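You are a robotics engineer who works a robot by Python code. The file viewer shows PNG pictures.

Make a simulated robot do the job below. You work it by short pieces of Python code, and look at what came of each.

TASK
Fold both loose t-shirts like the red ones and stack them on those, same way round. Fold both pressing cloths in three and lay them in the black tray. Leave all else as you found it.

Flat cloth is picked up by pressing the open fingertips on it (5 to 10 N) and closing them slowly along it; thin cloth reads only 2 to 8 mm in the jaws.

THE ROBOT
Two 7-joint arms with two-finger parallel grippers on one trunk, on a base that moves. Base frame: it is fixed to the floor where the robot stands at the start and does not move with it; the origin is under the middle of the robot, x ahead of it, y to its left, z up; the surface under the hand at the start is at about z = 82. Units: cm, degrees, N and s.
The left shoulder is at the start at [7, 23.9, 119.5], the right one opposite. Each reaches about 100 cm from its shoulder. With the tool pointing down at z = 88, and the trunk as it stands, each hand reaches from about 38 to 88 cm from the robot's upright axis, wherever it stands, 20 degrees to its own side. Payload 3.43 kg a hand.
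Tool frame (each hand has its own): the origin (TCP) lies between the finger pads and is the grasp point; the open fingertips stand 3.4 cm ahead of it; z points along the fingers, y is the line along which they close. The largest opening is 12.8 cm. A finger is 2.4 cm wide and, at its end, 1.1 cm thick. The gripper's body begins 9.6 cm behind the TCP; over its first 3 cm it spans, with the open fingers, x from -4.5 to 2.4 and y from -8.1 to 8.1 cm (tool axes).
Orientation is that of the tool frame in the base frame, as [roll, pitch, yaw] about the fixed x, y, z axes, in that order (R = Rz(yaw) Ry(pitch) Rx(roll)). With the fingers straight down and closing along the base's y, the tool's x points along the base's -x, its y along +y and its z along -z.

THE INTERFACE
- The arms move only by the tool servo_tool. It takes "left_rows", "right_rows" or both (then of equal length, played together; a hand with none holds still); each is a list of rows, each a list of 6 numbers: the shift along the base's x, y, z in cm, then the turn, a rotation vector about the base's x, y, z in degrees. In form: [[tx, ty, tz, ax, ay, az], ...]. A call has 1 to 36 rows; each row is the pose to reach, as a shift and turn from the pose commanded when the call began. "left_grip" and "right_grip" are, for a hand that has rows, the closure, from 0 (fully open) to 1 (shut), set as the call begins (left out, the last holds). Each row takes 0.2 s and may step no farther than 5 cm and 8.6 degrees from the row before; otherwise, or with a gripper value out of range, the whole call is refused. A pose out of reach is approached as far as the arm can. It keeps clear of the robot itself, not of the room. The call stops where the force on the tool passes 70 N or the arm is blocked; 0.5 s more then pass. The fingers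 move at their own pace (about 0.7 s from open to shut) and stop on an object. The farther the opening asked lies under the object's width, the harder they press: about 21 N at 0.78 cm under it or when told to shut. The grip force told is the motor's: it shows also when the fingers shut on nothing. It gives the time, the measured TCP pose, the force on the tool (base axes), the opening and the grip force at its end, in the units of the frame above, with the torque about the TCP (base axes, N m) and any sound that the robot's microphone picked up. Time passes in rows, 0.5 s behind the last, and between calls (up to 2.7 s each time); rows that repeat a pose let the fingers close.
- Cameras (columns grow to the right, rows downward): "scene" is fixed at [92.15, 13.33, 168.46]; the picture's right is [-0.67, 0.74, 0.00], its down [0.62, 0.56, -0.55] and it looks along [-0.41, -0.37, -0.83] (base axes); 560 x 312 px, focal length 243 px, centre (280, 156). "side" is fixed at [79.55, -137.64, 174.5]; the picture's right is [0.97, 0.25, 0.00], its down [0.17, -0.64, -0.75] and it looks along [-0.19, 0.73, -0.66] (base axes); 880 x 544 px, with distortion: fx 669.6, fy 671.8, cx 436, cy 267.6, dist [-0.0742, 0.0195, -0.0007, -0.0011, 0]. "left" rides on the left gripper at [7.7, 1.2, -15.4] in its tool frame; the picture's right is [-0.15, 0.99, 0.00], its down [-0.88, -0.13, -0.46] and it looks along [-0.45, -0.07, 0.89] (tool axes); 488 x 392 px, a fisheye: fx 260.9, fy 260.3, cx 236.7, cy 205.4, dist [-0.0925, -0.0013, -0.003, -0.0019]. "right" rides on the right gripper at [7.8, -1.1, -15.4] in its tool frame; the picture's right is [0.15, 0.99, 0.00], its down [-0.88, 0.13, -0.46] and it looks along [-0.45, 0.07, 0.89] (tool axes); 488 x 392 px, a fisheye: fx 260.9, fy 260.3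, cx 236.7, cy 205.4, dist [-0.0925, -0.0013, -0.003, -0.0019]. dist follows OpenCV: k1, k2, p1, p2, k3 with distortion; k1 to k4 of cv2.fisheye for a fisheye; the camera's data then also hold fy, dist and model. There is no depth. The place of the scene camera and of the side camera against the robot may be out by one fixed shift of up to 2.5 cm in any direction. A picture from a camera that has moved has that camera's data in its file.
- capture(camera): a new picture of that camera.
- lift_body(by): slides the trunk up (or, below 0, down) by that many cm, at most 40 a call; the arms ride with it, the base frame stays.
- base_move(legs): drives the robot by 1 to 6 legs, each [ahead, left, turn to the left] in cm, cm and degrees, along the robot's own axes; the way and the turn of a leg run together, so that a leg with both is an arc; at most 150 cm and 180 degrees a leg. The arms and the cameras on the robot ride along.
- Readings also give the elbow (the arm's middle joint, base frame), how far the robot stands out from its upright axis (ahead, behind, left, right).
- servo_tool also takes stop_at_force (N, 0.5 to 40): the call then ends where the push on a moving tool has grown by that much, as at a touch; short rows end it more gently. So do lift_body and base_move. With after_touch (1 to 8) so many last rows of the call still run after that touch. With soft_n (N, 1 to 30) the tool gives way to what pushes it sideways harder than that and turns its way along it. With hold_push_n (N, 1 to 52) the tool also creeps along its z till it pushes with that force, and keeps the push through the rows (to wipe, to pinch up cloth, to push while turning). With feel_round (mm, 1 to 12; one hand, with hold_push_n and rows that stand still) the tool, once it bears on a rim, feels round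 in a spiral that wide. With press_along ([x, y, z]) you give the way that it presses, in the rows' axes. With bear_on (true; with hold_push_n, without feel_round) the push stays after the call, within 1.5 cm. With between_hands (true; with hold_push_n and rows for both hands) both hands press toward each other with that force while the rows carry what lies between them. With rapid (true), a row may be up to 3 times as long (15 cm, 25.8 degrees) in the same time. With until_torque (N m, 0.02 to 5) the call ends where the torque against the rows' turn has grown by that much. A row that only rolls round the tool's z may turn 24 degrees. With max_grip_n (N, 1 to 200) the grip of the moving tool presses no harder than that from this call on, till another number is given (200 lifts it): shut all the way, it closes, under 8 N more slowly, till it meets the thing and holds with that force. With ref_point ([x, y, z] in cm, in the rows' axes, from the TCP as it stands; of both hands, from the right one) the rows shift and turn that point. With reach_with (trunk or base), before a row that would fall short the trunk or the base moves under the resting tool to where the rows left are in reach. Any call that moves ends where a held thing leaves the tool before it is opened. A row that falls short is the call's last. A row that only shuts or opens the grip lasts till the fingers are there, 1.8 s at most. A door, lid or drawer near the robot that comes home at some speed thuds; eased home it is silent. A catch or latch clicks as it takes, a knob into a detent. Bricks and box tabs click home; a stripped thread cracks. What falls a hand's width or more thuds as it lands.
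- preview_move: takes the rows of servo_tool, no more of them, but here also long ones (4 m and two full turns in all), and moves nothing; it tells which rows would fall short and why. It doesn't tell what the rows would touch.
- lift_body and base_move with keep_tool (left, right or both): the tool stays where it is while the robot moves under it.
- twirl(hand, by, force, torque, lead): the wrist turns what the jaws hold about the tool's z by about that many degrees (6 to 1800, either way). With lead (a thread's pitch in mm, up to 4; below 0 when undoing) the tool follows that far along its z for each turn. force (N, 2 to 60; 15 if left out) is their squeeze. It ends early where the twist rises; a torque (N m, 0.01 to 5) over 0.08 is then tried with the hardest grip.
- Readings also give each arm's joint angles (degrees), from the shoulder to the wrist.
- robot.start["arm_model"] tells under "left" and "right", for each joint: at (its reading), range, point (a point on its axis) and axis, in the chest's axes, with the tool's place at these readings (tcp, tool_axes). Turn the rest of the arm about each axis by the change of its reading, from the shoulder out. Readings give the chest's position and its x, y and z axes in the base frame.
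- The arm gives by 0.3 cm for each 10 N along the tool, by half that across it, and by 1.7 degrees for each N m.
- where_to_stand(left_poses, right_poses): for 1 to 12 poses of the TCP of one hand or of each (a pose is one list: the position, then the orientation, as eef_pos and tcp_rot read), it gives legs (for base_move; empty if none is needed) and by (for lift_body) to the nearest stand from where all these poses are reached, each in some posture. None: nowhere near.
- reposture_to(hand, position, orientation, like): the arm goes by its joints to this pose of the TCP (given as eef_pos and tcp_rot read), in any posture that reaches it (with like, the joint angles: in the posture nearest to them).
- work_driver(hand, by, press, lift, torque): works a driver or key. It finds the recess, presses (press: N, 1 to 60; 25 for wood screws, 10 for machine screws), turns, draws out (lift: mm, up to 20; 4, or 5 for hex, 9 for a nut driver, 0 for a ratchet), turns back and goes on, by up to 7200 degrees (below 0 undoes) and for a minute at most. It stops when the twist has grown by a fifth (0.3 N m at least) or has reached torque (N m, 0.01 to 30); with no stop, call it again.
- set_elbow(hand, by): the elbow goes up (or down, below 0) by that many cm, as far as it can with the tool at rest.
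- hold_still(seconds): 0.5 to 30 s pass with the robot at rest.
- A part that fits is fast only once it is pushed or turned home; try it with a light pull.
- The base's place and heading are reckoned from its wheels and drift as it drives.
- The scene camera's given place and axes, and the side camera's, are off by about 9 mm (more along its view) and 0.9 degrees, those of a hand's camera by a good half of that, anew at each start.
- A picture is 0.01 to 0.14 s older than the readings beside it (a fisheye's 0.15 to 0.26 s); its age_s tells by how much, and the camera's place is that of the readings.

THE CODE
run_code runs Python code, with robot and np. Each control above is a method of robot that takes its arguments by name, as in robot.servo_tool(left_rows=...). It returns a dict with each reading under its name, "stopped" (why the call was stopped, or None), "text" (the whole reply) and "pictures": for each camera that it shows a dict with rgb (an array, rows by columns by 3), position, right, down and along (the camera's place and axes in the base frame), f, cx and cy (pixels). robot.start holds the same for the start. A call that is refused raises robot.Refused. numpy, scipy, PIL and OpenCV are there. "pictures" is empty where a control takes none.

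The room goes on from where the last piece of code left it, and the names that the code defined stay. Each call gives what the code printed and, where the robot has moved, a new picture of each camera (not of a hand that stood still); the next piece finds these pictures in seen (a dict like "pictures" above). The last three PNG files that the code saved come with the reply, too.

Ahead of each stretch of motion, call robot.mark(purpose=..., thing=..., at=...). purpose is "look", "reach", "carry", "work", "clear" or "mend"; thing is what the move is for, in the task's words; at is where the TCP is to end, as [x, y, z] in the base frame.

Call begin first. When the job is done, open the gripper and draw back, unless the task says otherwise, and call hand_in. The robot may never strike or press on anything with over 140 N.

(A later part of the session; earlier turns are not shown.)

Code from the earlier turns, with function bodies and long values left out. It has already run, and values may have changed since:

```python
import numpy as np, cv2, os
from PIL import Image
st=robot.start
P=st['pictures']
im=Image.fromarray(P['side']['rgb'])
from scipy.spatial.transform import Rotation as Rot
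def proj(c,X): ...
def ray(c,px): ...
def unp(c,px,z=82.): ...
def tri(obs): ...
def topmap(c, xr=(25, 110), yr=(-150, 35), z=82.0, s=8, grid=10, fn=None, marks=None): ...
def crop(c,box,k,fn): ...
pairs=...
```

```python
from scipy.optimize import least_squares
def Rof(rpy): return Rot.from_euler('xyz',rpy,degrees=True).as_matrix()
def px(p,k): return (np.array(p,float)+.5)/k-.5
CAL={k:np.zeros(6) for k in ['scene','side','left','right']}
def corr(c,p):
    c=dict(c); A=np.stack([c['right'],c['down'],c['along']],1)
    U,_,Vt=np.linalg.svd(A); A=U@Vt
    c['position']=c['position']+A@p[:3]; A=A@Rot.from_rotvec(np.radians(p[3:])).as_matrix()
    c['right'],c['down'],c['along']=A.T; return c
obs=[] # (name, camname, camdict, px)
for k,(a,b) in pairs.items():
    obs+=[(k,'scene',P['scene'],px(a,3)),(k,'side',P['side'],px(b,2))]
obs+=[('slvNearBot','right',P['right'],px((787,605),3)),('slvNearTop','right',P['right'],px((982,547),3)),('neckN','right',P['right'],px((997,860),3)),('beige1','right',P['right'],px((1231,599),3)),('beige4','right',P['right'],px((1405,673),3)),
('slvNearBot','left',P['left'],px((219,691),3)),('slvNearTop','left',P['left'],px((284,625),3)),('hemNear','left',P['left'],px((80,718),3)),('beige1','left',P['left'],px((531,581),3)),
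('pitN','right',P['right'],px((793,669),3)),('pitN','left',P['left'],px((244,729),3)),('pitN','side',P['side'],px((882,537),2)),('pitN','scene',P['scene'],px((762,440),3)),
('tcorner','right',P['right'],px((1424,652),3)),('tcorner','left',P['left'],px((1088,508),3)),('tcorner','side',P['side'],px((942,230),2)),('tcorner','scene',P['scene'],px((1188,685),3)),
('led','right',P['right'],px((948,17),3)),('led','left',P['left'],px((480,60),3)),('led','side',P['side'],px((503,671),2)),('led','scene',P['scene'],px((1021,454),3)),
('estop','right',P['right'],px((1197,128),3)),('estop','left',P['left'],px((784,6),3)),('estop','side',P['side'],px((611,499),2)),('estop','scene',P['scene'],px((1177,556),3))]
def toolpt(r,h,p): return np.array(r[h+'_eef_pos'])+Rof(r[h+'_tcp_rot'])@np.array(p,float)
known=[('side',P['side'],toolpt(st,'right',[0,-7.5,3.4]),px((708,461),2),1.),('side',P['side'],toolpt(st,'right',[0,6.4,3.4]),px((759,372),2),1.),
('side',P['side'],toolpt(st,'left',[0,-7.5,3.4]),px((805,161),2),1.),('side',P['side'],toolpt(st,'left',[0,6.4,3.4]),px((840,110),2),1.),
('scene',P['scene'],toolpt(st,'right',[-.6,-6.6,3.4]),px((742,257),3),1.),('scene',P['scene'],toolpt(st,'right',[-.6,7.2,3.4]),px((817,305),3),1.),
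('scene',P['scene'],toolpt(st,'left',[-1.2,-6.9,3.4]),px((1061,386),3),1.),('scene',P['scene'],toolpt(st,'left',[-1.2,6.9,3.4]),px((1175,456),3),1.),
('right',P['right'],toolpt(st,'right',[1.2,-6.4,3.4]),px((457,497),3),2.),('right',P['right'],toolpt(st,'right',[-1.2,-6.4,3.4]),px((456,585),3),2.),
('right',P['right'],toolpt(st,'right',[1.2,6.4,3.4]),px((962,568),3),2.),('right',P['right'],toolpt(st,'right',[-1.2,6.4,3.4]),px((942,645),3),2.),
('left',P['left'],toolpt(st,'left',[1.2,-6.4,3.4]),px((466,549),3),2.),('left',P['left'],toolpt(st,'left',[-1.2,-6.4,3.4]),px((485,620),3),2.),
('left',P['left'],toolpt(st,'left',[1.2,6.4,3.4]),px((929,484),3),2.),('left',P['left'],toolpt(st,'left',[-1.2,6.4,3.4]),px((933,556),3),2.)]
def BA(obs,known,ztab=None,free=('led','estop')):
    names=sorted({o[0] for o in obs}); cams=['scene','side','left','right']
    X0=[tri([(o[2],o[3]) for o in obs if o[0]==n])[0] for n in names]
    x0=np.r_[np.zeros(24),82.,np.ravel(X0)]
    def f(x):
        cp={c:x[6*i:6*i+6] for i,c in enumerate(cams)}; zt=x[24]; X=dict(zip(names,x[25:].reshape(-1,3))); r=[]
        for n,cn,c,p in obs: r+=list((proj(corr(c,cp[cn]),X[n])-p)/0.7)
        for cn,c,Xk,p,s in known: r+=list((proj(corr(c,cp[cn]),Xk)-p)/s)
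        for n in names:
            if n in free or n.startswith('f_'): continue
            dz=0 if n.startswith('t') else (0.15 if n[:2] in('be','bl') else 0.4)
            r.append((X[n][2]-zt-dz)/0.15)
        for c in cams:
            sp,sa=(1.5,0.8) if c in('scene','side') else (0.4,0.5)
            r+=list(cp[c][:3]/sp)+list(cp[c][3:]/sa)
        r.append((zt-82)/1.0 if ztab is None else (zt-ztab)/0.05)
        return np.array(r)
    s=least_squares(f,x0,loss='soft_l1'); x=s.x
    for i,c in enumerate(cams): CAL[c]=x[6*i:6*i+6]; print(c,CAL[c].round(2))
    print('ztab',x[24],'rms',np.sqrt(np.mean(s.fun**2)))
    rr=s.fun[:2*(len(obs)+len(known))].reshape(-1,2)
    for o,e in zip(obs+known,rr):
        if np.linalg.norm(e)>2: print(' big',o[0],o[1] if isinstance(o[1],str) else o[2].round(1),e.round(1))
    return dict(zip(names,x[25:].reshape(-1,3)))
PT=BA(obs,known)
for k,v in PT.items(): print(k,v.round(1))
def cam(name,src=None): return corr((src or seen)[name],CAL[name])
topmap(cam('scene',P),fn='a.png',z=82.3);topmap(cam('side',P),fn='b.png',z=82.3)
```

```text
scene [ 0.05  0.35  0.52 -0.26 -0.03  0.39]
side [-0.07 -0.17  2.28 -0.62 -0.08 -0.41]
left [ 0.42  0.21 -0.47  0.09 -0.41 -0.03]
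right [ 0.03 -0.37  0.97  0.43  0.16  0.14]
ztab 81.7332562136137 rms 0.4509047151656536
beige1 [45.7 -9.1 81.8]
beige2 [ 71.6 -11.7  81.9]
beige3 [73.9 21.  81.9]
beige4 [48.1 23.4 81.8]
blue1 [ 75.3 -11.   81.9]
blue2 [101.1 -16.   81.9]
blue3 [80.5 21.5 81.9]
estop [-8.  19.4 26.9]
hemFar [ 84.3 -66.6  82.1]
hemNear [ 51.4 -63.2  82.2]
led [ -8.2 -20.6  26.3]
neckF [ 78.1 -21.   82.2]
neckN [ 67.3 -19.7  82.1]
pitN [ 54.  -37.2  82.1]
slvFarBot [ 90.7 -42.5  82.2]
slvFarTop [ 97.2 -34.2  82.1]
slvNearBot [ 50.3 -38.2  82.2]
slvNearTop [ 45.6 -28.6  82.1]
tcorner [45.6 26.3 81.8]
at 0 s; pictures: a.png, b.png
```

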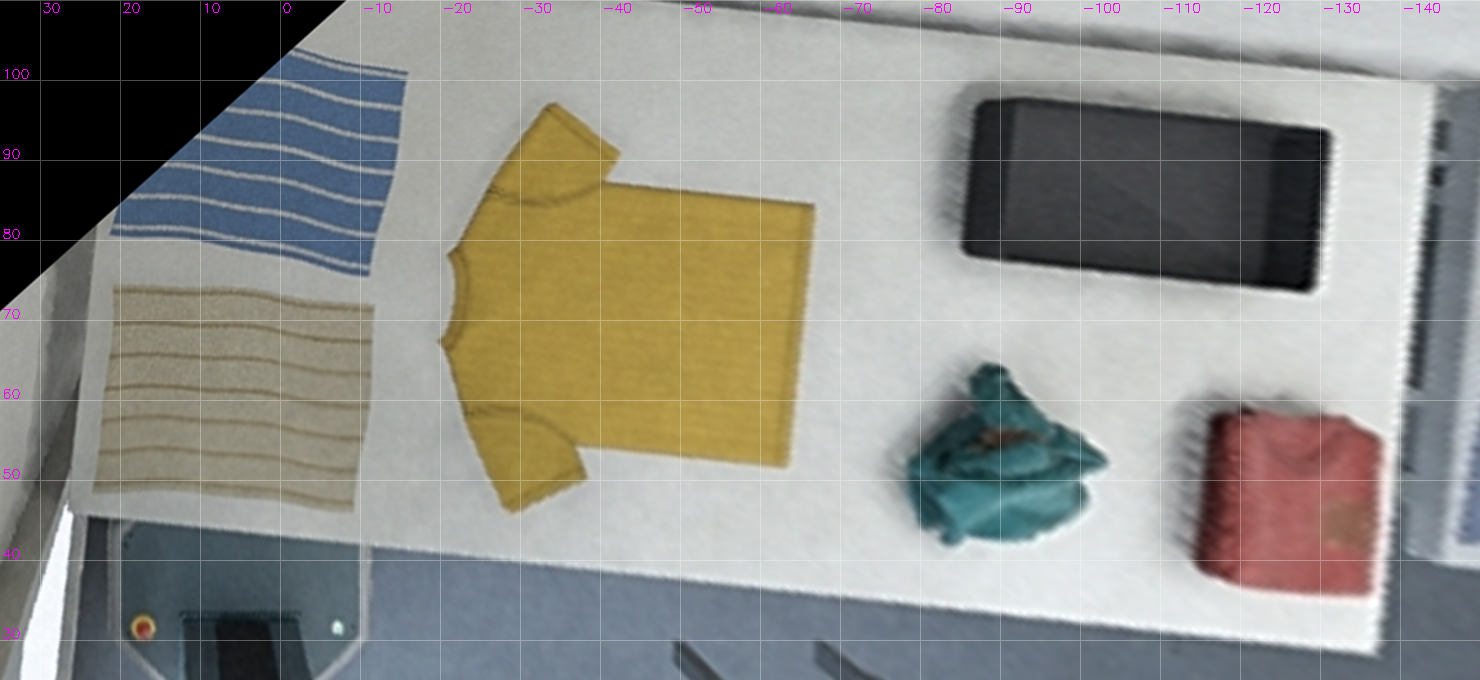

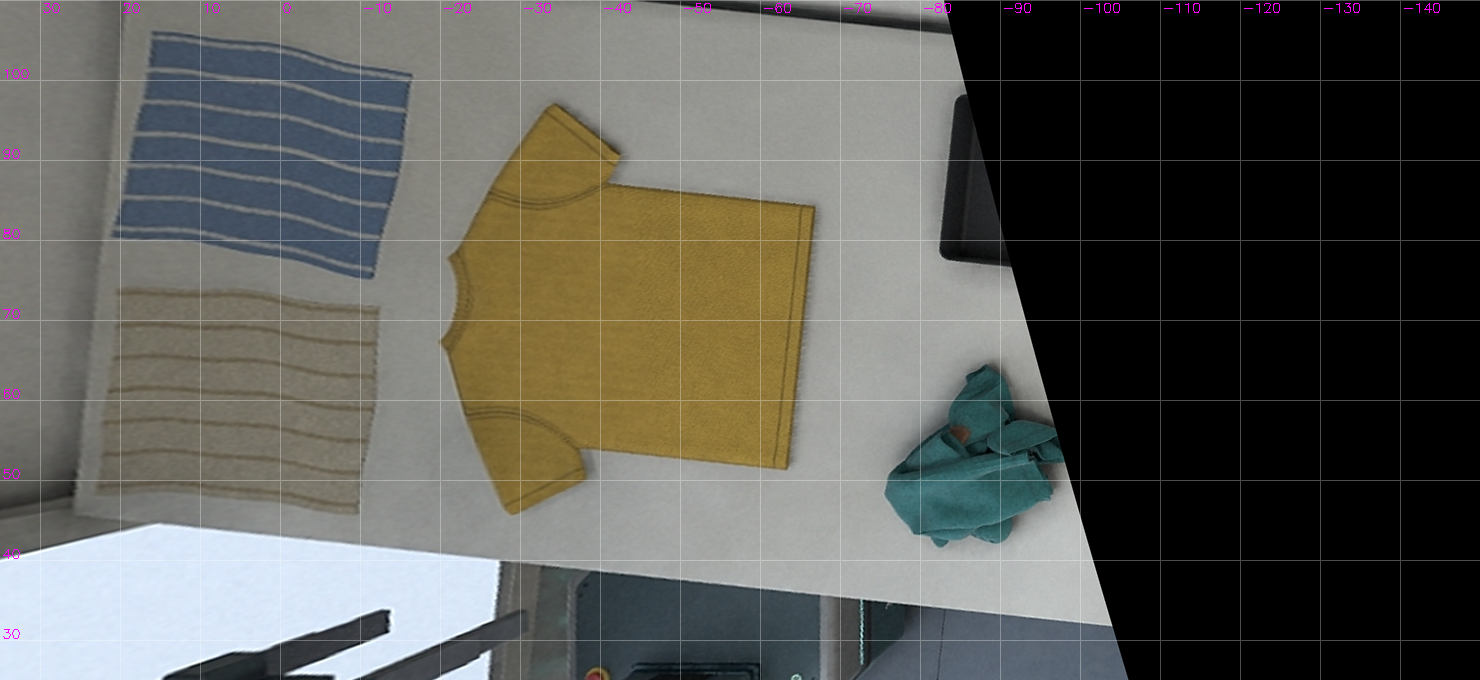

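```python
AM=st['arm_model']
def fk(h,q,full=False):
    m=AM[h]; R=np.eye(3); t=np.zeros(3); pts=[]; axs=[]
    for i in range(7):
        p=np.array(m['point'][i]); a=np.array(m['axis'][i]); a=a/np.linalg.norm(a)
        pts.append(R@p+t); axs.append(R@a)
        Ri=Rot.from_rotvec(a*np.radians(q[i]-m['at'][i])).as_matrix()
        t=t+R@(p-Ri@p); R=R@Ri
    T=R@np.array(m['tcp'])+t; RR=R@np.array(m['tool_axes']).T
    return (T,RR,np.array(pts),np.array(axs)) if full else (T,RR)
def ik(h,p,R,q0,it=60,mid=0.0):
    lo,hi=np.array(AM[h]['range']).T; q=np.array(q0,float)
    for k in range(it):
        T,RR,pts,axs=fk(h,q,True)
        e=np.r_[p-T,20*Rot.from_matrix(R@RR.T).as_rotvec()]
        if np.linalg.norm(e)<.03 and not mid: break
        J=np.vstack([np.cross(axs,T-pts).T,20*axs.T])
        w=np.ones(7)
        for _ in range(2):
            Jw=J*w; dq=w*(Jw.T@np.linalg.solve(Jw@Jw.T+1.0*np.eye(6),e))
            nq=q+np.degrees(dq); hit=((nq<lo+2)|(nq>hi-2))&(w>0)
            if not hit.any(): break
            w[hit]=0
        dq=np.degrees(dq); s=max(1,np.abs(dq).max()/15); q=np.clip(q+dq/s,lo+2,hi-2)
    T,RR=fk(h,q); return q,np.linalg.norm(p-T),np.degrees(Rot.from_matrix(R@RR.T).magnitude())
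TH=np.radians(-6.15); RT=Rot.from_euler('z',TH).as_matrix()   # table frame (a ahead, l left) -> world
def T2W(p): return RT@np.array(p,float)
def W2T(p): return RT.T@np.array(p,float)
RD=np.diag([-1.,1,-1])
def Rz(d): return Rot.from_euler('z',d,degrees=True).as_matrix()
def Rx(d): return Rot.from_euler('x',d,degrees=True).as_matrix()
def Ry(d): return Rot.from_euler('y',d,degrees=True).as_matrix()
for k,v in PT.items(): print(k,W2T(v).round(1))
ql=st['left_joint angles'];qr=st['right_joint angles']
print(fk('left',ql),fk('right',qr))
for h,q0,l in(('left',ql,12),('right',qr,-20)):
  for yaw in(90,-90):
    q=q0;print(h,yaw)
    for a in (45,60,70,80,60,45,33):
        q,e,er=ik(h,np.array([a,l,85.3-119.4]),Rz(yaw)@RD,q); print(' ',a,q.round(0),round(e,1),round(er,1),fk(h,q,True)[2][3].round(0))
```

```text
beige1 [46.4 -4.1 81.8]
beige2 [72.5 -3.9 81.9]
beige3 [71.2 28.8 81.9]
beige4 [45.4 28.4 81.8]
blue1 [76.  -2.9 81.9]
blue2 [102.2  -5.1  81.9]
blue3 [77.8 30.  81.9]
estop [-10.1  18.4  26.9]
hemFar [ 91.  -57.2  82.1]
hemNear [ 57.8 -57.3  82.2]
led [ -5.9 -21.4  26.3]
neckF [ 79.9 -12.5  82.2]
neckN [ 69.1 -12.4  82.1]
pitN [ 57.6 -31.2  82.1]
slvFarBot [ 94.8 -32.5  82.2]
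slvFarTop [100.3 -23.6  82.1]
slvNearBot [ 54.1 -32.6  82.2]
slvNearTop [ 48.4 -23.5  82.1]
tcorner [42.5 31.  81.8]
(array([ 35.43359073,   3.66702478, -10.68131503]), array([[-1.00000185e+00,  2.62965971e-03,  3.86371755e-03],
       [ 2.62986841e-03,  9.99999182e-01, -4.13465893e-04],
       [-3.86388179e-03, -4.13654194e-04, -1.00000266e+00]])) (array([ 40.92752454, -43.25990065, -15.59446082]), array([[-1.00000609e+00, -7.64055465e-04,  4.75052632e-03],
       [-7.66429711e-04,  9.99999882e-01, -1.35738238e-03],
       [-4.75040182e-03, -1.35346531e-03, -1.00000486e+00]]))
left 90
  45 [ 115.   17. -145.  114.  121.  -38.  147.] 1.9 15.2 [45. 35. 15.]
  60 [ 113.   12. -145.   98.  115.  -41.  153.] 0.0 0.0 [47. 31. 14.]
  70 [ 104.   11. -139.   74.  123.  -53.  136.] 0.0 0.0 [48. 30.  8.]
  80 [  92.    2. -133.   35.  129.  -69.  115.] 0.0 0.0 [50. 23. -0.]
  60 [  91.   -4. -145.   35.  146.  -90.  114.] 8.3 27.0 [49. 19. -2.]
  45 [  91.  -17. -145.   35.  162. -103.  111.] 21.1 47.0 [47. 10. -2.]
  33 [  91.  -21. -145.   35.  162. -110.  114.] 28.1 53.8 [46.  7. -2.]
left -90
  45 [ 115.   16. -142.  126.   86.  -40.   10.] 0.0 0.0 [46. 34. 15.]
  60 [ 110.   16. -139.   98.  109.  -47.  -24.] 0.0 0.0 [47. 34. 12.]
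  70 [ 102.   13. -134.   74.  117.  -56.  -42.] 0.0 0.0 [48. 31.  7.]
  80 [  91.    3. -128.   35.  123.  -71.  -64.] 0.0 0.0 [50. 24. -1.]
  60 [  89.   -2. -136.   35.  137.  -92.  -64.] 8.3 27.1 [49. 20. -3.]
  45 [  85.   -8. -145.   35.  146. -103.  -60.] 15.3 45.6 [48. 16. -6.]
  33 [  85.  -21. -145.   35.  161. -109.  -64.] 25.5 58.1 [46.  7. -6.]
right 90
  45 [-28.  94.   6. 142.  77. -45. -36.] 14.9 28.8 [ 11. -66.   1.]
  60 [-28.  94.   4. 136.  68. -30. -36.] 21.1 41.4 [ 11. -66.   1.]
  70 [-28.  94.   4. 133.  62. -30. -36.] 28.4 41.8 [ 11. -66.   1.]
  80 [-28.  94.   4. 131.  55. -30. -36.] 36.2 43.4 [ 11. -66.   1.]
  60 [-28.  94.   4. 137.  66. -35. -36.] 22.1 37.0 [ 11. -66.   1.]
  45 [-28.  94.   2. 137.  85. -39. -46.] 14.4 33.1 [ 11. -66.   1.]
  33 [-28.  94.   0. 137.  98. -47. -53.] 12.2 31.1 [ 11. -66.   1.]
right -90
  45 [-13. 122. -10. 128. 132. -37. 104.] 23.2 24.7 [ 15. -60.  21.]
  60 [-13. 122.  -1. 137. 103. -31. 134.] 27.1 26.3 [ 15. -60.  22.]
  70 [-13. 122.   0. 133. 102. -29. 134.] 32.8 30.4 [ 15. -60.  22.]
  80 [-13. 122.   2. 130.  98. -28. 138.] 39.2 34.1 [ 15. -60.  22.]
  60 [-13. 122.  -3. 138.  99. -28. 138.] 26.8 27.6 [ 15. -60.  22.]
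  45 [-13. 122.  -5. 138. 107. -37. 138.] 21.6 19.5 [ 15. -60.  22.]
  33 [-13. 122. -10. 138. 117. -39. 138.] 20.0 25.0 [ 15. -60.  21.]
at 0 s; pictures: none, as the robot has not moved
```

```python
def ik(h,p,R,q0,it=120):
    lo,hi=np.array(AM[h]['range']).T; q=np.array(q0,float)
    for k in range(it):
        T,RR,pts,axs=fk(h,q,True)
        e=np.r_[p-T,20*Rot.from_matrix(R@RR.T).as_rotvec()]
        n=np.linalg.norm(e)
        if n<.03: break
        e=e*min(1,2/n)
        J=np.vstack([np.cross(axs,T-pts).T,20*axs.T])
        w=np.ones(7)
        for _ in range(3):
            Jw=J*w; dq=w*(Jw.T@np.linalg.solve(Jw@Jw.T+1.0*np.eye(6),e))
            nq=q+np.degrees(dq); hit=(((nq<lo+2)&(dq<0))|((nq>hi-2)&(dq>0)))&(w>0)
            if not hit.any(): break
            w[hit]=0
        q=np.clip(q+np.degrees(dq),lo+2,hi-2)
    T,RR=fk(h,q); return q,np.linalg.norm(p-T),np.degrees(Rot.from_matrix(R@RR.T).magnitude())
for h,q0,l in(('left',ql,9),('right',qr,-20)):
  for yaw in(90,-90):
    q=q0;print(h,yaw)
    for a in (45,60,70,80,60,45,33):
        q,e,er=ik(h,np.array([a,l,85.3-119.4]),Rz(yaw)@RD,q); print(' ',a,q.round(0),round(e,1),round(er,1),fk(h,q,True)[2][3].round(0))
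r=robot.preview_move(left_rows=[[20,5,-20,0,0,-90],[42,6,-23,0,0,-90]],right_rows=[[15,20,-15,0,0,90],[30,22,-18,0,0,90]]); print(r['text'])
```

```text
left 90
  45 [ 116.   10. -144.  117.  112.  -36.  165.] 1.2 8.8 [46. 30. 17.]
  60 [ 111.   10. -143.   96.  115.  -43.  155.] 0.0 0.0 [47. 29. 13.]
  70 [ 103.    8. -137.   72.  122.  -54.  138.] 0.0 0.0 [49. 28.  8.]
  80 [  91.   -2. -131.   30.  128.  -71.  115.] 0.0 0.0 [49. 21. -2.]
  60 [ 111.   10. -143.   96.  115.  -43.  155.] 0.0 0.0 [47. 29. 13.]
  45 [ 117.    9. -145.  118.  111.  -35.  167.] 1.1 7.9 [46. 29. 17.]
  33 [ 119.    5. -145.  128.  117.  -31.  167.] 2.8 18.0 [45. 26. 18.]
left -90
  45 [ 117.    8. -144.  124.   89.  -35.   12.] 0.0 0.0 [46. 28. 17.]
  60 [ 110.   12. -139.   96.  111.  -46.  -23.] 0.0 0.0 [47. 31. 12.]
  70 [ 102.   10. -134.   72.  118.  -57.  -41.] 0.0 0.0 [49. 29.  7.]
  80 [  90.   -1. -128.   30.  124.  -72.  -64.] 0.0 0.0 [49. 21. -2.]
  60 [ 110.   12. -139.   96.  111.  -46.  -23.] 0.0 0.0 [47. 31. 12.]
  45 [ 117.    8. -145.  124.   90.  -34.   12.] 0.0 0.1 [46. 28. 17.]
  33 [ 114.    5. -141.  139.   72.  -40.   40.] 0.8 2.5 [47. 26. 16.]
right 90
  45 [-62. 145.  33. 131.  82. -41.  -3.] 2.1 4.6 [ 40. -47.  15.]
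  60 [-63. 145.  36. 111.  99. -39. -28.] 4.6 9.9 [ 40. -47.  14.]
  70 [-63. 145.  36. 101. 106. -34. -39.] 8.2 16.4 [ 40. -47.  14.]
  80 [-63. 145.  36.  94. 109. -30. -46.] 13.0 23.4 [ 40. -47.  14.]
  60 [-63. 145.  36. 111.  99. -39. -28.] 4.6 9.9 [ 40. -47.  14.]
  45 [-64. 145.  35. 130.  82. -44.  -2.] 1.5 3.6 [ 40. -47.  14.]
  33 [-64. 145.  32. 140.  81. -42.   4.] 2.8 8.8 [ 40. -47.  14.]
right -90
  45 [-64. 145.  35. 126.  92. -43. 165.] 1.7 6.3 [ 40. -47.  14.]
  60 [-64. 145.  36. 110.  99. -39. 152.] 4.4 9.7 [ 40. -47.  14.]
  70 [-64. 145.  36. 101. 106. -35. 141.] 8.0 16.2 [ 40. -47.  14.]
  80 [-64. 145.  36.  94. 109. -30. 134.] 12.8 23.3 [ 40. -47.  14.]
  60 [-64. 145.  36. 110.  99. -39. 152.] 4.4 9.7 [ 40. -47.  14.]
  45 [-64. 145.  35. 127.  90. -43. 168.] 1.6 5.3 [ 40. -47.  14.]
  33 [-63. 145.  30. 138.  91. -39. 168.] 2.4 14.8 [ 40. -47.  14.]
right hand would fall short: row 2 (row 2: joint 1, 2 at its end (1 is at the shoulder); short by 14.1 cm and 0.0 degrees; another posture of the arm reaches the last pose; with reach_with the robot looks for a place from which the rows are in reach)
at 0 s; pictures: scene, side
```

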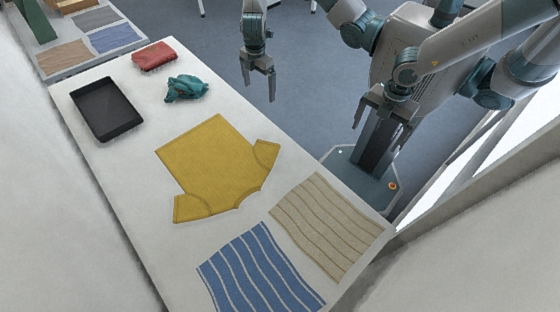

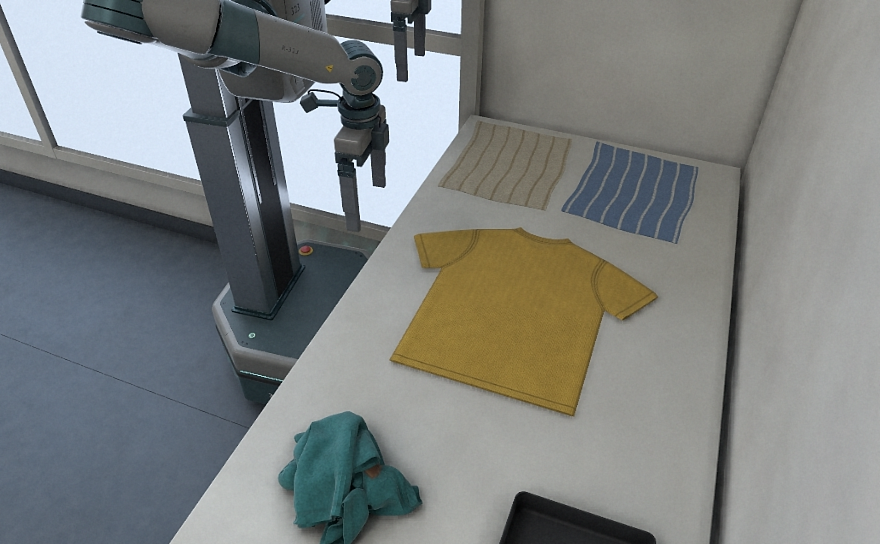

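```python
rng=np.random.default_rng(0)
def sols(h,p,R,n=40):
    lo,hi=np.array(AM[h]['range']).T; out=[]
    for i in range(n):
        q,e,er=ik(h,np.array(p,float),R,lo+(hi-lo)*rng.uniform(.1,.9,7),it=150)
        if e<.2 and er<1:
            out.append((np.min(np.minimum(q-lo,hi-q)),q,fk(h,q,True)[2][3]))
    out.sort(key=lambda o:-o[0]); return out
for h,p,yaw in (('right',[60,-20,-25],90),('right',[60,-20,-25],-90),('right',[60,-20,-25],0),('left',[60,10,-25],-90)):
    print(h,p,yaw)
    for m,q,e in sols(h,p,Rz(yaw)@RD,30)[:10]: print('  ',round(m),q.round(0),e.round(0))
```

```text
right [60, -20, -25] 90
   18 [ 80.  39. -79. 102.  84. -97. -28.] [ 42. -48.  -5.]
   3 [  66.   34.  -57.  102.   74. -112.  -31.] [ 41. -46. -13.]
   3 [  66.   34.  -57.  102.   74. -112.  -31.] [ 41. -46. -13.]
   3 [ 122.   24. -144.  102.  -62.   50.  143.] [ 42. -40.  19.]
   3 [ 122.   24. -144.  102.  -62.   49.  143.] [ 42. -39.  19.]
   2 [  65.   34.  -56.  103. -107.  113.  149.] [ 41. -45. -14.]
   2 [  65.   34.  -55.  102. -107.  113.  149.] [ 41. -45. -14.]
right [60, -20, -25] -90
   37 [ 102.   38. -110.  103.  -83.   76.  -28.] [ 42. -47.   6.]
   29 [ 92.  39. -95. 103. -89.  86. -27.] [ 42. -48.   1.]
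   21 [ 110.   34. -123.  103.  103.  -67.  151.] [ 42. -46.  11.]
   19 [ 100.   38. -108.  103.   96.  -77.  153.] [ 42. -48.   6.]
   19 [  99.   38. -106.  102.   95.  -79.  153.] [ 42. -48.   5.]
   19 [ 88.  40. -89. 102.  88. -90. 153.] [ 42. -48.  -1.]
   19 [ 93.  39. -97. 102.  91. -85. 153.] [ 42. -48.   2.]
   8 [  70.   36.  -63.  102.   77. -107.  151.] [ 41. -47. -11.]
   6 [ 121.   26. -141.  102.  116.  -52.  145.] [ 42. -41.  18.]
   2 [  66.   34.  -56.  102.   73. -113.  149.] [ 41. -45. -13.]
right [60, -20, -25] 0
   38 [ 101.   38. -109.  103.  -84.   77. -118.] [ 42. -48.   6.]
   38 [ 101.   38. -109.  102.  -83.   76. -118.] [ 42. -48.   6.]
   31 [ 94.  39. -98. 102.  92. -84.  63.] [ 42. -48.   2.]
   5 [  67.   35.  -59.  103. -105.  110. -120.] [ 41. -46. -12.]
   4 [ 122.   25. -143.  102.  117.  -51.   54.] [ 42. -40.  19.]
   3 [ 122.   24. -144.  102.  -62.   49. -127.] [ 42. -39.  19.]
   2 [  65.   34.  -56.  102.   73. -113.   59.] [ 41. -45. -14.]
   2 [  65.   34.  -56.  102.   73. -113.   59.] [ 41. -45. -14.]
   2 [  65.   34.  -56.  102.   73. -113.   59.] [ 41. -45. -14.]
   2 [  65.   34.  -55.  102.   73. -113.   59.] [ 41. -45. -14.]
left [60, 10, -25] -90
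   35 [ 103.   25. -112.   99.  100.  -73.  -20.] [46. 39.  8.]
   34 [  96.   27. -102.   99.   94.  -81.  -19.] [46. 40.  4.]
   12 [ 103.   25. -111.   99.  -80.   73.  160.] [46. 39.  8.]
   10 [ 89.  27. -91.  99. -91.  89. 162.] [46. 41. -1.]
   10 [  74.   25.  -70.   99.   78. -105.  -20.] [ 46.  39. -10.]
   3 [  69.   23.  -61.   99.   72. -112.  -22.] [ 45.  38. -13.]
   2 [  68.   22.  -60.   99. -108.  113.  158.] [ 45.  38. -13.]
   2 [  68.   22.  -60.   99.   72. -113.  -23.] [ 45.  38. -14.]
at 0 s; pictures: none, as the robot has not moved
```

```python
LAST={'r':st}
def upd(r,show=True):
    LAST['r']=r
    if show:
        print('stopped:',r['stopped'],'| t',r['clock'])
        for h in('left','right'):
            print(' ',h,'T',W2T(r[h+'_eef_pos']).round(2),'rot',r[h+'_tcp_rot'],'F',r[h+'_contact_force'],'gap',r[h+'_finger_gap'],'gf',r[h+'_gripper_force'],'q',np.round(r[h+'_joint angles']).astype(int).tolist())
        ex=[l for l in r['text'].split('\n') if not l.startswith(('left_','right_','clock','trunk travel','chest axes','stands out'))]
        print('  ',' | '.join(ex))
    return r
def leg_to(a,l,head=-6.15):
    x,y,h=LAST['r']['robot x, y, heading']; tgt=T2W([a,l,0]); d=np.array([tgt[0]-x,tgt[1]-y,0]); dth=head-h
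    v=Rz(-(h+dth/2))@d; k=1 if abs(dth)<1e-3 else np.radians(dth/2)/np.sin(np.radians(dth/2))
    return [float(v[0]*k),float(v[1]*k),float(dth)]
leg=leg_to(20,-37); print(leg)
robot.mark(purpose='reach',thing='yellow t-shirt',at=[float(v) for v in T2W([56,-33.5,108.5])])
r=upd(robot.base_move(legs=[leg]))
print(r['text'])
```

```text
[17.93878101391535, -37.79154772881056, -5.95]
stopped: None | t 3.0
  left T [ 56.21 -33.6  108.53] rot [179.7, -0.1, 174.3] F [0.6, 0.2, 0.0] gap 12.79 gf 0.0 q [155, 4, -133, 133, 145, -37, 72]
  right T [ 62.15 -80.48 103.36] rot [179.7, -0.1, 174.5] F [-0.6, 0.0, -0.2] gap 12.79 gf 0.1 q [-13, 122, 4, 128, 110, -63, 38]
   robot x, y, heading: [16.5, -39.06, -5.6] | chest position: [16.38, -39.44, 119.41]
clock: 3.0
left_eef_pos: [52.29, -39.43, 108.53]
left_tcp_rot: [179.7, -0.1, 174.3]
left_contact_force: [0.6, 0.2, 0.0]
left_torque: [-0.05, 0.11, 0.0]
left_finger_gap: 12.79
left_gripper_force: 0.0
left_joint angles: [155.2, 3.5, -133.4, 132.7, 145.3, -37.3, 71.9]
left_elbow: [45.3, -17.7, 157.5]
right_eef_pos: [53.17, -86.67, 103.36]
right_tcp_rot: [179.7, -0.1, 174.5]
right_contact_force: [-0.6, 0.0, -0.2]
right_torque: [-0.03, -0.1, -0.01]
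right_finger_gap: 12.79
right_gripper_force: 0.1
right_joint angles: [-12.6, 122.4, 4.0, 128.1, 110.5, -63.2, 38.0]
right_elbow: [25.4, -100.3, 141.3]
trunk travel left (down, up): [-67.5, 26.5]
robot x, y, heading: [16.5, -39.06, -5.6]
stands out: [48.0, 30.0, 32.0, 69.0]
chest position: [16.38, -39.44, 119.41]
chest axes: [[0.9953, -0.0971, -0.0028], [0.0971, 0.9953, 0.0026], [0.0026, -0.0029, 1.0]]
at 3 s; pictures: scene, right, left, side
```

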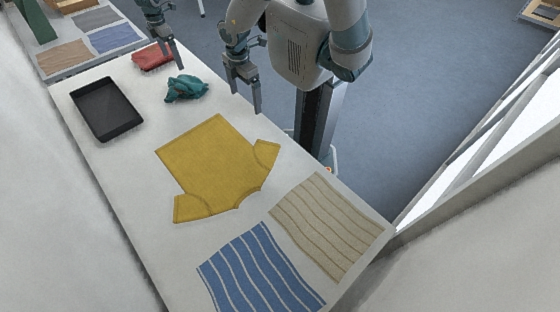

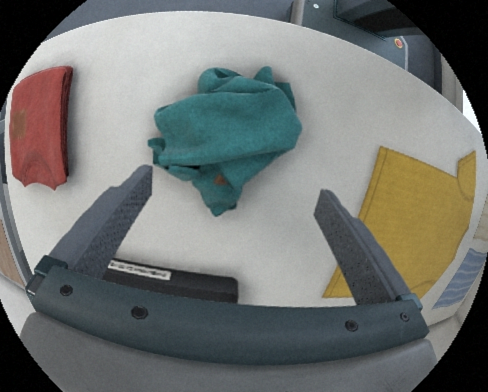

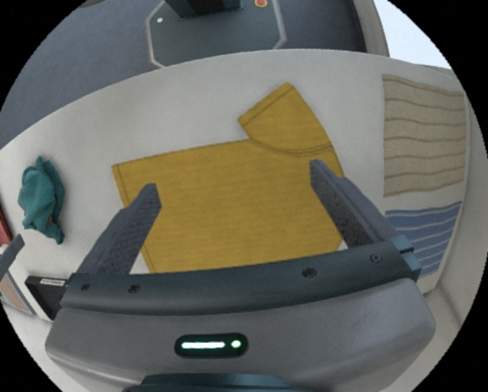

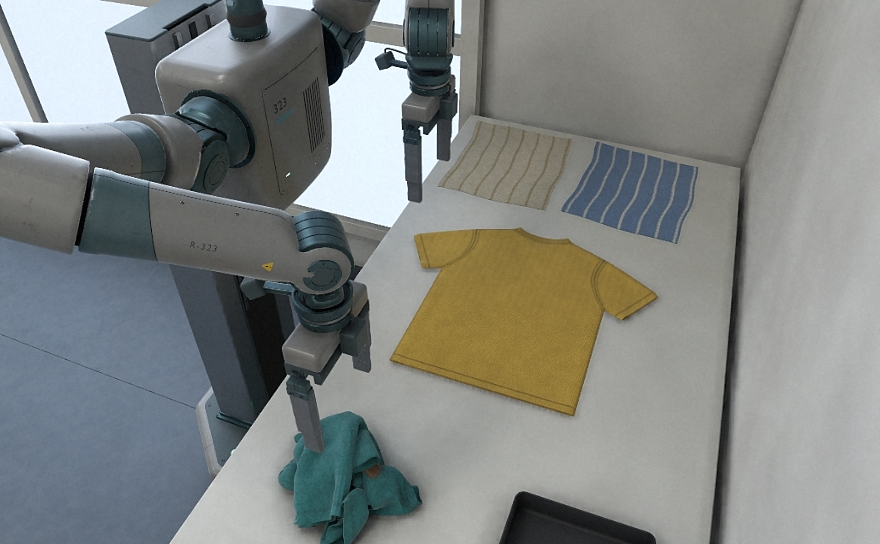

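```python
S1=dict(seen); r1=LAST['r']
def tmap(c,ar=(38,118),lr=(-140,35),z=82.1,s=8,grid=10,fn=None,marks=None):
    c=dict(c)
    for k in('position','right','down','along'): c[k]=RT.T@c[k]
    return topmap(c,ar,lr,z,s,grid,fn,marks)
crop(S1['right'],(0,40,320,300),4,'a.png')
mk=[W2T(v) for k,v in PT.items()]
a=tmap(cam('right'),marks=mk,ar=(38,105));b=tmap(cam('left'),marks=mk,ar=(38,105))
Image.fromarray(np.vstack([a,b])).save('b.png')
a=tmap(cam('right'),ar=(45,80),lr=(-135,-100),z=85.5,s=20,grid=5);b=tmap(cam('scene'),ar=(45,80),lr=(-135,-100),z=85.5,s=20,grid=5)
Image.fromarray(np.hstack([a,b])).save('c.png')
```

```text
at 3 s; pictures: a.png, b.png, c.png
```

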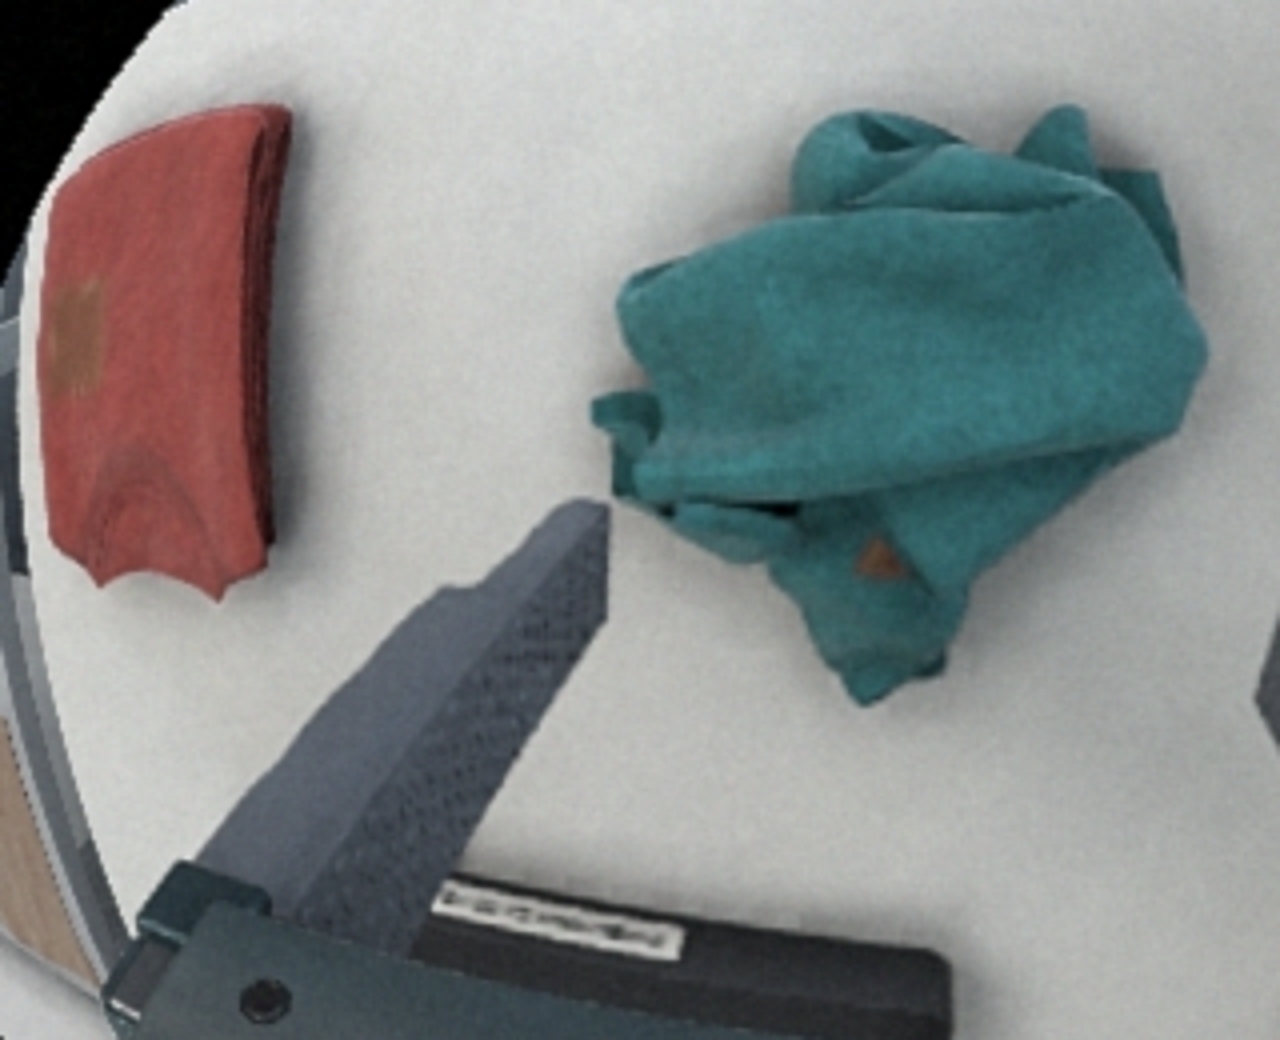

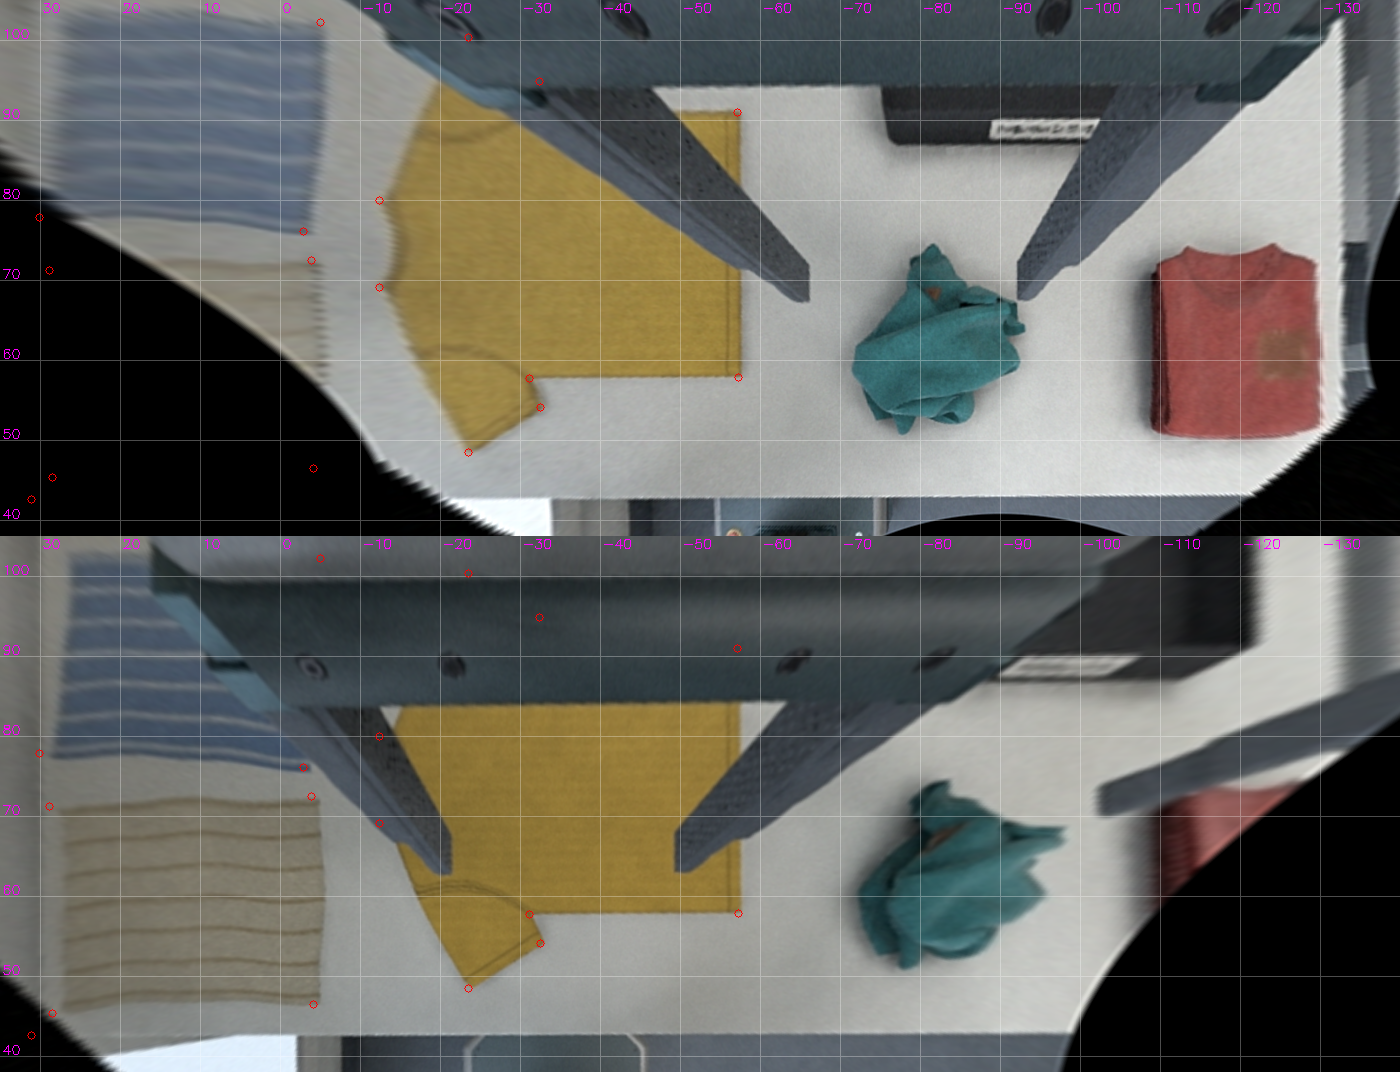

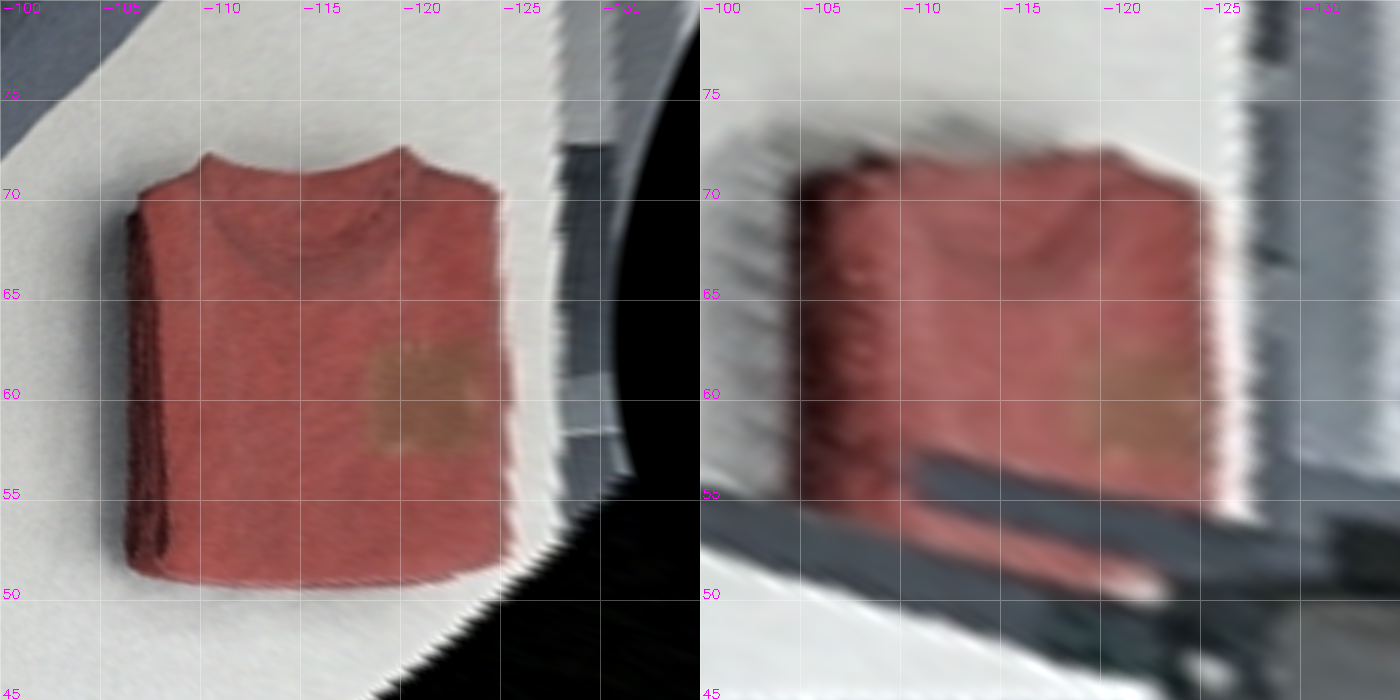

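```python
from scipy.spatial.transform import Slerp
from scipy.interpolate import PchipInterpolator
def cur(h):
    r=LAST['r']; return W2T(r[h+'_eef_pos']),RT.T@Rof(r[h+'_tcp_rot'])
def down(yaw=0,lean=0,toward=0):
    # fingers down, turned by yaw; the hand's body leans by 'lean' toward the table direction 'toward' (0=+a, 90=+l)
    ax=Rz(toward+90)@np.array([1.,0,0]); return Rot.from_rotvec(ax*np.radians(lean)).as_matrix()@Rz(yaw)@RD
def tip(p,R): return np.array(p,float)-3.4*R[:,2]      # TCP for a fingertip place
def curtip(h): p,R=cur(h); return p+3.4*R[:,2],R
def rpy(R): return [float(v) for v in Rot.from_matrix(RT@R).as_euler('xyz',degrees=True)]
def chest():
    r=LAST['r']; return np.array(r['chest position']),np.array(r['chest axes']).T
def toChest(p,R):
    c,A=chest(); A=Rot.from_matrix(A).as_matrix()
    hd=np.radians(LAST['r']['robot x, y, heading'][2]); A=Rz(np.degrees(hd))
    return A.T@(T2W(p)-c),A.T@RT@R
def fromChest(p):
    c,_=chest(); return W2T(c+Rz(LAST['r']['robot x, y, heading'][2])@p)
def dense(h,wps,n=400):
    # waypoints are (fingertip place, R); smooth curve through them, shared parameter = waypoint index
    p0,R0=curtip(h); ps=np.array([p0]+[w[0] for w in wps],float); Rs=Rot.from_matrix([R0]+[w[1] for w in wps])
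    t=np.arange(len(ps)); u=np.linspace(0,t[-1],n)
    pp=PchipInterpolator(t,ps)(u) if len(ps)>2 else ps[0]+np.outer(u,ps[1]-ps[0])
    RR=Slerp(t,Rs)(u); M=RR.as_matrix()
    return pp-3.4*M[:,:,2],RR
def plan(left=None,right=None,step=3.5,turn=7.5,ease=True):
    D={h:dense(h,w) for h,w in(('left',left),('right',right)) if w}
    ds=np.max([np.maximum(np.linalg.norm(np.diff(p,axis=0),axis=1)/step,np.degrees((R[1:]*R[:-1].inv()).magnitude())/turn) for p,R in D.values()],axis=0)+1e-6
    s=np.r_[0,np.cumsum(ds)]; L=s[-1]
    if ease and L>1.5:
        n=int(np.ceil(L+1)); w=np.ones(n); w[0]=.55; w[-1]=.45
    else: n=max(1,int(np.ceil(L))); w=np.ones(n)
    tg=np.cumsum(w)/w.sum()*L; out={}
    for h,(p,R) in D.items():
        ii=np.interp(tg,s,np.arange(len(s))); pp=np.stack([np.interp(ii,np.arange(len(s)),p[:,k]) for k in range(3)],1)
        out[h]=(pp,Slerp(np.arange(len(s)),R)(np.clip(ii,0,len(s)-1)).as_matrix())
    return out
def rows_of(h,pp,RR,ref=None):
    p0,R0=ref or cur(h)
    return [[float(v) for v in np.r_[RT@(p-p0),RT@Rot.from_matrix(R@R0.T).as_rotvec(degrees=True)]] for p,R in zip(pp,RR)]
def pre(pl):
    kw={h+'_rows':rows_of(h,*pl[h])[::max(1,int(np.ceil(len(pl[h][0])/35)))][:35]+rows_of(h,*pl[h])[-1:] for h in pl}
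    t=robot.preview_move(**kw)['text']; print('rows',len(next(iter(pl.values()))[0]),'|',t); return t
def run(pl,lg=None,rg=None,hold=0,show=True,**kw):
    n=len(next(iter(pl.values()))[0]); i=0; ref={h:cur(h) for h in pl}
    while i<n:
        j=min(n,i+36-hold); a=dict(kw)
        for h in pl:
            rw=rows_of(h,pl[h][0][i:j],pl[h][1][i:j],ref[h])
            if j==n: rw+=[rw[-1]]*hold
            a[h+'_rows']=rw; ref[h]=(pl[h][0][j-1],pl[h][1][j-1])
        if i==0:
            if lg is not None: a['left_grip']=lg
            if rg is not None: a['right_grip']=rg
        r=upd(robot.servo_tool(**a),show and (j==n))
        if r['stopped']:
            if j<n: upd(r)
            break
        i=j
    return r
def G(w): return float(1-w/12.8)
def mark(purpose,thing,p): robot.mark(purpose=purpose,thing=thing,at=[float(v) for v in T2W(p)])
Rr=down(90); pr=np.array([86,-55,97.])
q1,e,er=ik('right',*toChest(pr,Rr),[100,38,-108,103,95,-77,-28]); print(q1.round(0),e,er)
q0=np.array(r1['right_joint angles'])
for t in np.linspace(0,1,9):
    T,R,pts,_=fk('right',q0+(q1-q0)*t,True); print(round(t,2),fromChest(T).round(0),fromChest(pts[3]).round(0),R[:,2].round(2))
```

```text
[ 101.   32. -106.   90.   99.  -80.  -33.] 0.008741407991398156 0.009577305826555863
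0.0 [ 62. -80. 104.] [ 36. -97. 141.] [ 0.  0. -1.]
0.12 [ 62. -85. 102.] [  31. -101.  135.] [ 0.07  0.13 -0.99]
0.25 [ 63. -86.  98.] [  29. -104.  126.] [ 0.1   0.27 -0.96]
0.38 [ 65. -83.  93.] [  32. -104.  118.] [ 0.1   0.4  -0.91]
0.5 [ 69. -77.  90.] [  38. -102.  113.] [ 0.05  0.49 -0.87]
0.62 [ 74. -70.  89.] [ 46. -99. 110.] [-0.03  0.5  -0.86]
0.75 [ 78. -63.  90.] [ 54. -94. 112.] [-0.09  0.42 -0.9 ]
0.88 [ 82. -58.  92.] [ 61. -88. 118.] [-0.09  0.25 -0.96]
1.0 [ 86. -55.  97.] [ 65. -81. 126.] [ 0.  0. -1.]
at 3 s; pictures: none, as the robot has not moved
```

```python
pr=np.array([86,-56,108.])
q1,e,er=ik('right',*toChest(pr,Rr),[100,38,-108,103,95,-77,-28]); print(q1.round(0),e,er)
zs=[fromChest(fk('right',q0+(q1-q0)*t)[0]) for t in np.linspace(0,1,9)]; print(np.round(zs))
if min(z[2] for z in zs)>93:
    mark('reach','yellow t-shirt',pr)
    try:
        r=upd(robot.reposture_to(hand='right',position=[float(v) for v in T2W(pr)],orientation=rpy(Rr),like=[float(v) for v in q1]))
    except robot.Refused as ex: print('refused',ex)
```

```text
[ 109.   33. -103.   88.  106.  -89.  -36.] 0.02304023066258723 0.022747705019235877
[[ 62. -80. 104.]
 [ 62. -85. 103.]
 [ 63. -86.  99.]
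 [ 66. -83.  96.]
 [ 70. -78.  94.]
 [ 75. -71.  94.]
 [ 79. -64.  97.]
 [ 83. -59. 101.]
 [ 86. -56. 108.]]
stopped: None | t 10.2
  left T [ 56.18 -33.46 108.55] rot [179.8, -0.1, 174.3] F [0.0, -0.4, 0.1] gap 12.79 gf 0.1 q [156, 3, -133, 133, 146, -37, 72]
  right T [ 85.97 -55.99 107.97] rot [179.8, 0.0, -96.3] F [0.3, 0.8, -0.2] gap 12.79 gf 0.1 q [108, 33, -99, 89, 105, -91, -35]
   robot x, y, heading: [16.5, -39.06, -5.6] | chest position: [16.51, -39.25, 119.4]
at 10 s; pictures: scene, right, side
```

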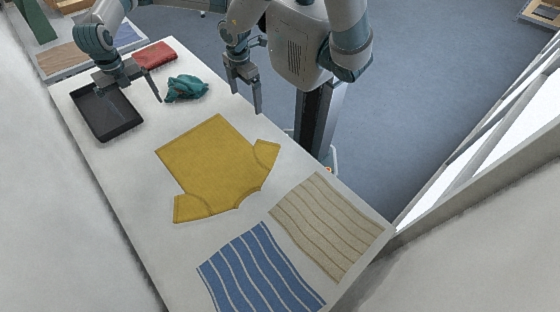

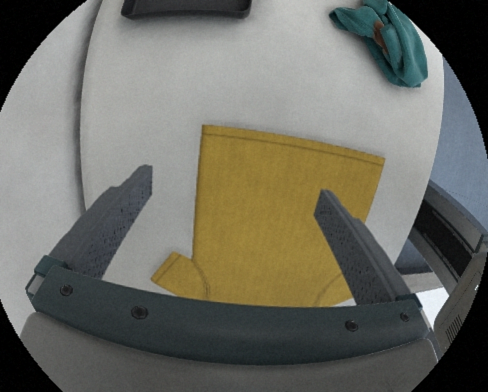

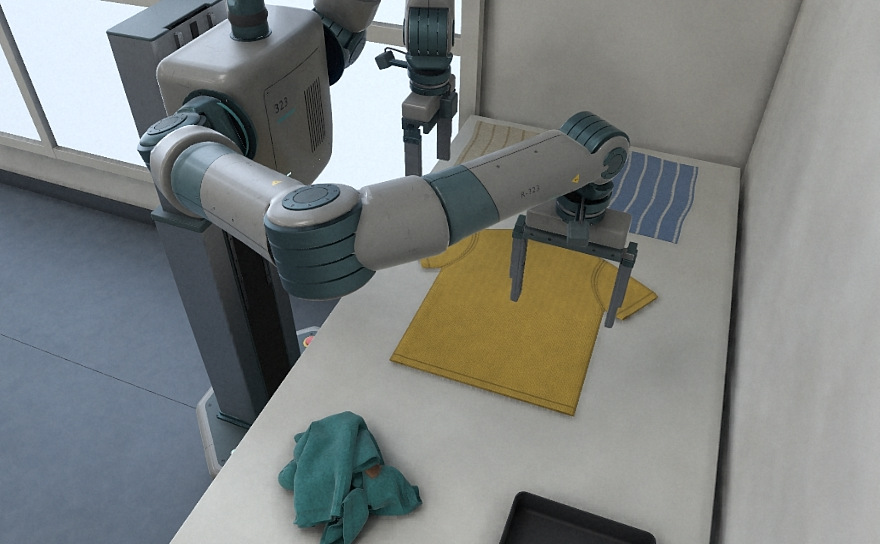

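```python
S2=dict(seen)
gl=np.array([95.0,-26.5,83.4]); gr=np.array([87.9,-55.2,83.4])
pl=plan(left=[([91,-27,92],down(-115)),(gl,down(-122))],right=[([87.6,-55.3,91],down(90)),(gr,down(90))],step=4.2,turn=8.2)
t=pre(pl)
if 'short' not in t:
    mark('reach','yellow t-shirt',gl+[0,0,3.4]); r=run(pl,lg=G(4.5),rg=G(4.5))
```

```text
rows 18 | every row is in reach
stopped: None | t 15.0
  left T [ 94.94 -26.46  86.8 ] rot [-179.9, -0.1, 52.0] F [0.4, 0.0, 0.3] gap 4.49 gf 0.1 q [95, 12, -118, 61, 108, -69, -78]
  right T [ 87.89 -55.18  86.84] rot [-180.0, -0.2, -95.8] F [0.3, 0.5, 0.2] gap 4.49 gf 0.0 q [91, 31, -105, 86, 92, -75, -35]
   left joints allow a turn about the tool's z of: [90.0, -260.0] | right joints allow a turn about the tool's z of: [220.0, -130.0] | robot x, y, heading: [16.5, -39.06, -5.6] | chest position: [16.69, -39.22, 119.39]
at 15 s; pictures: scene, right, left, side
```

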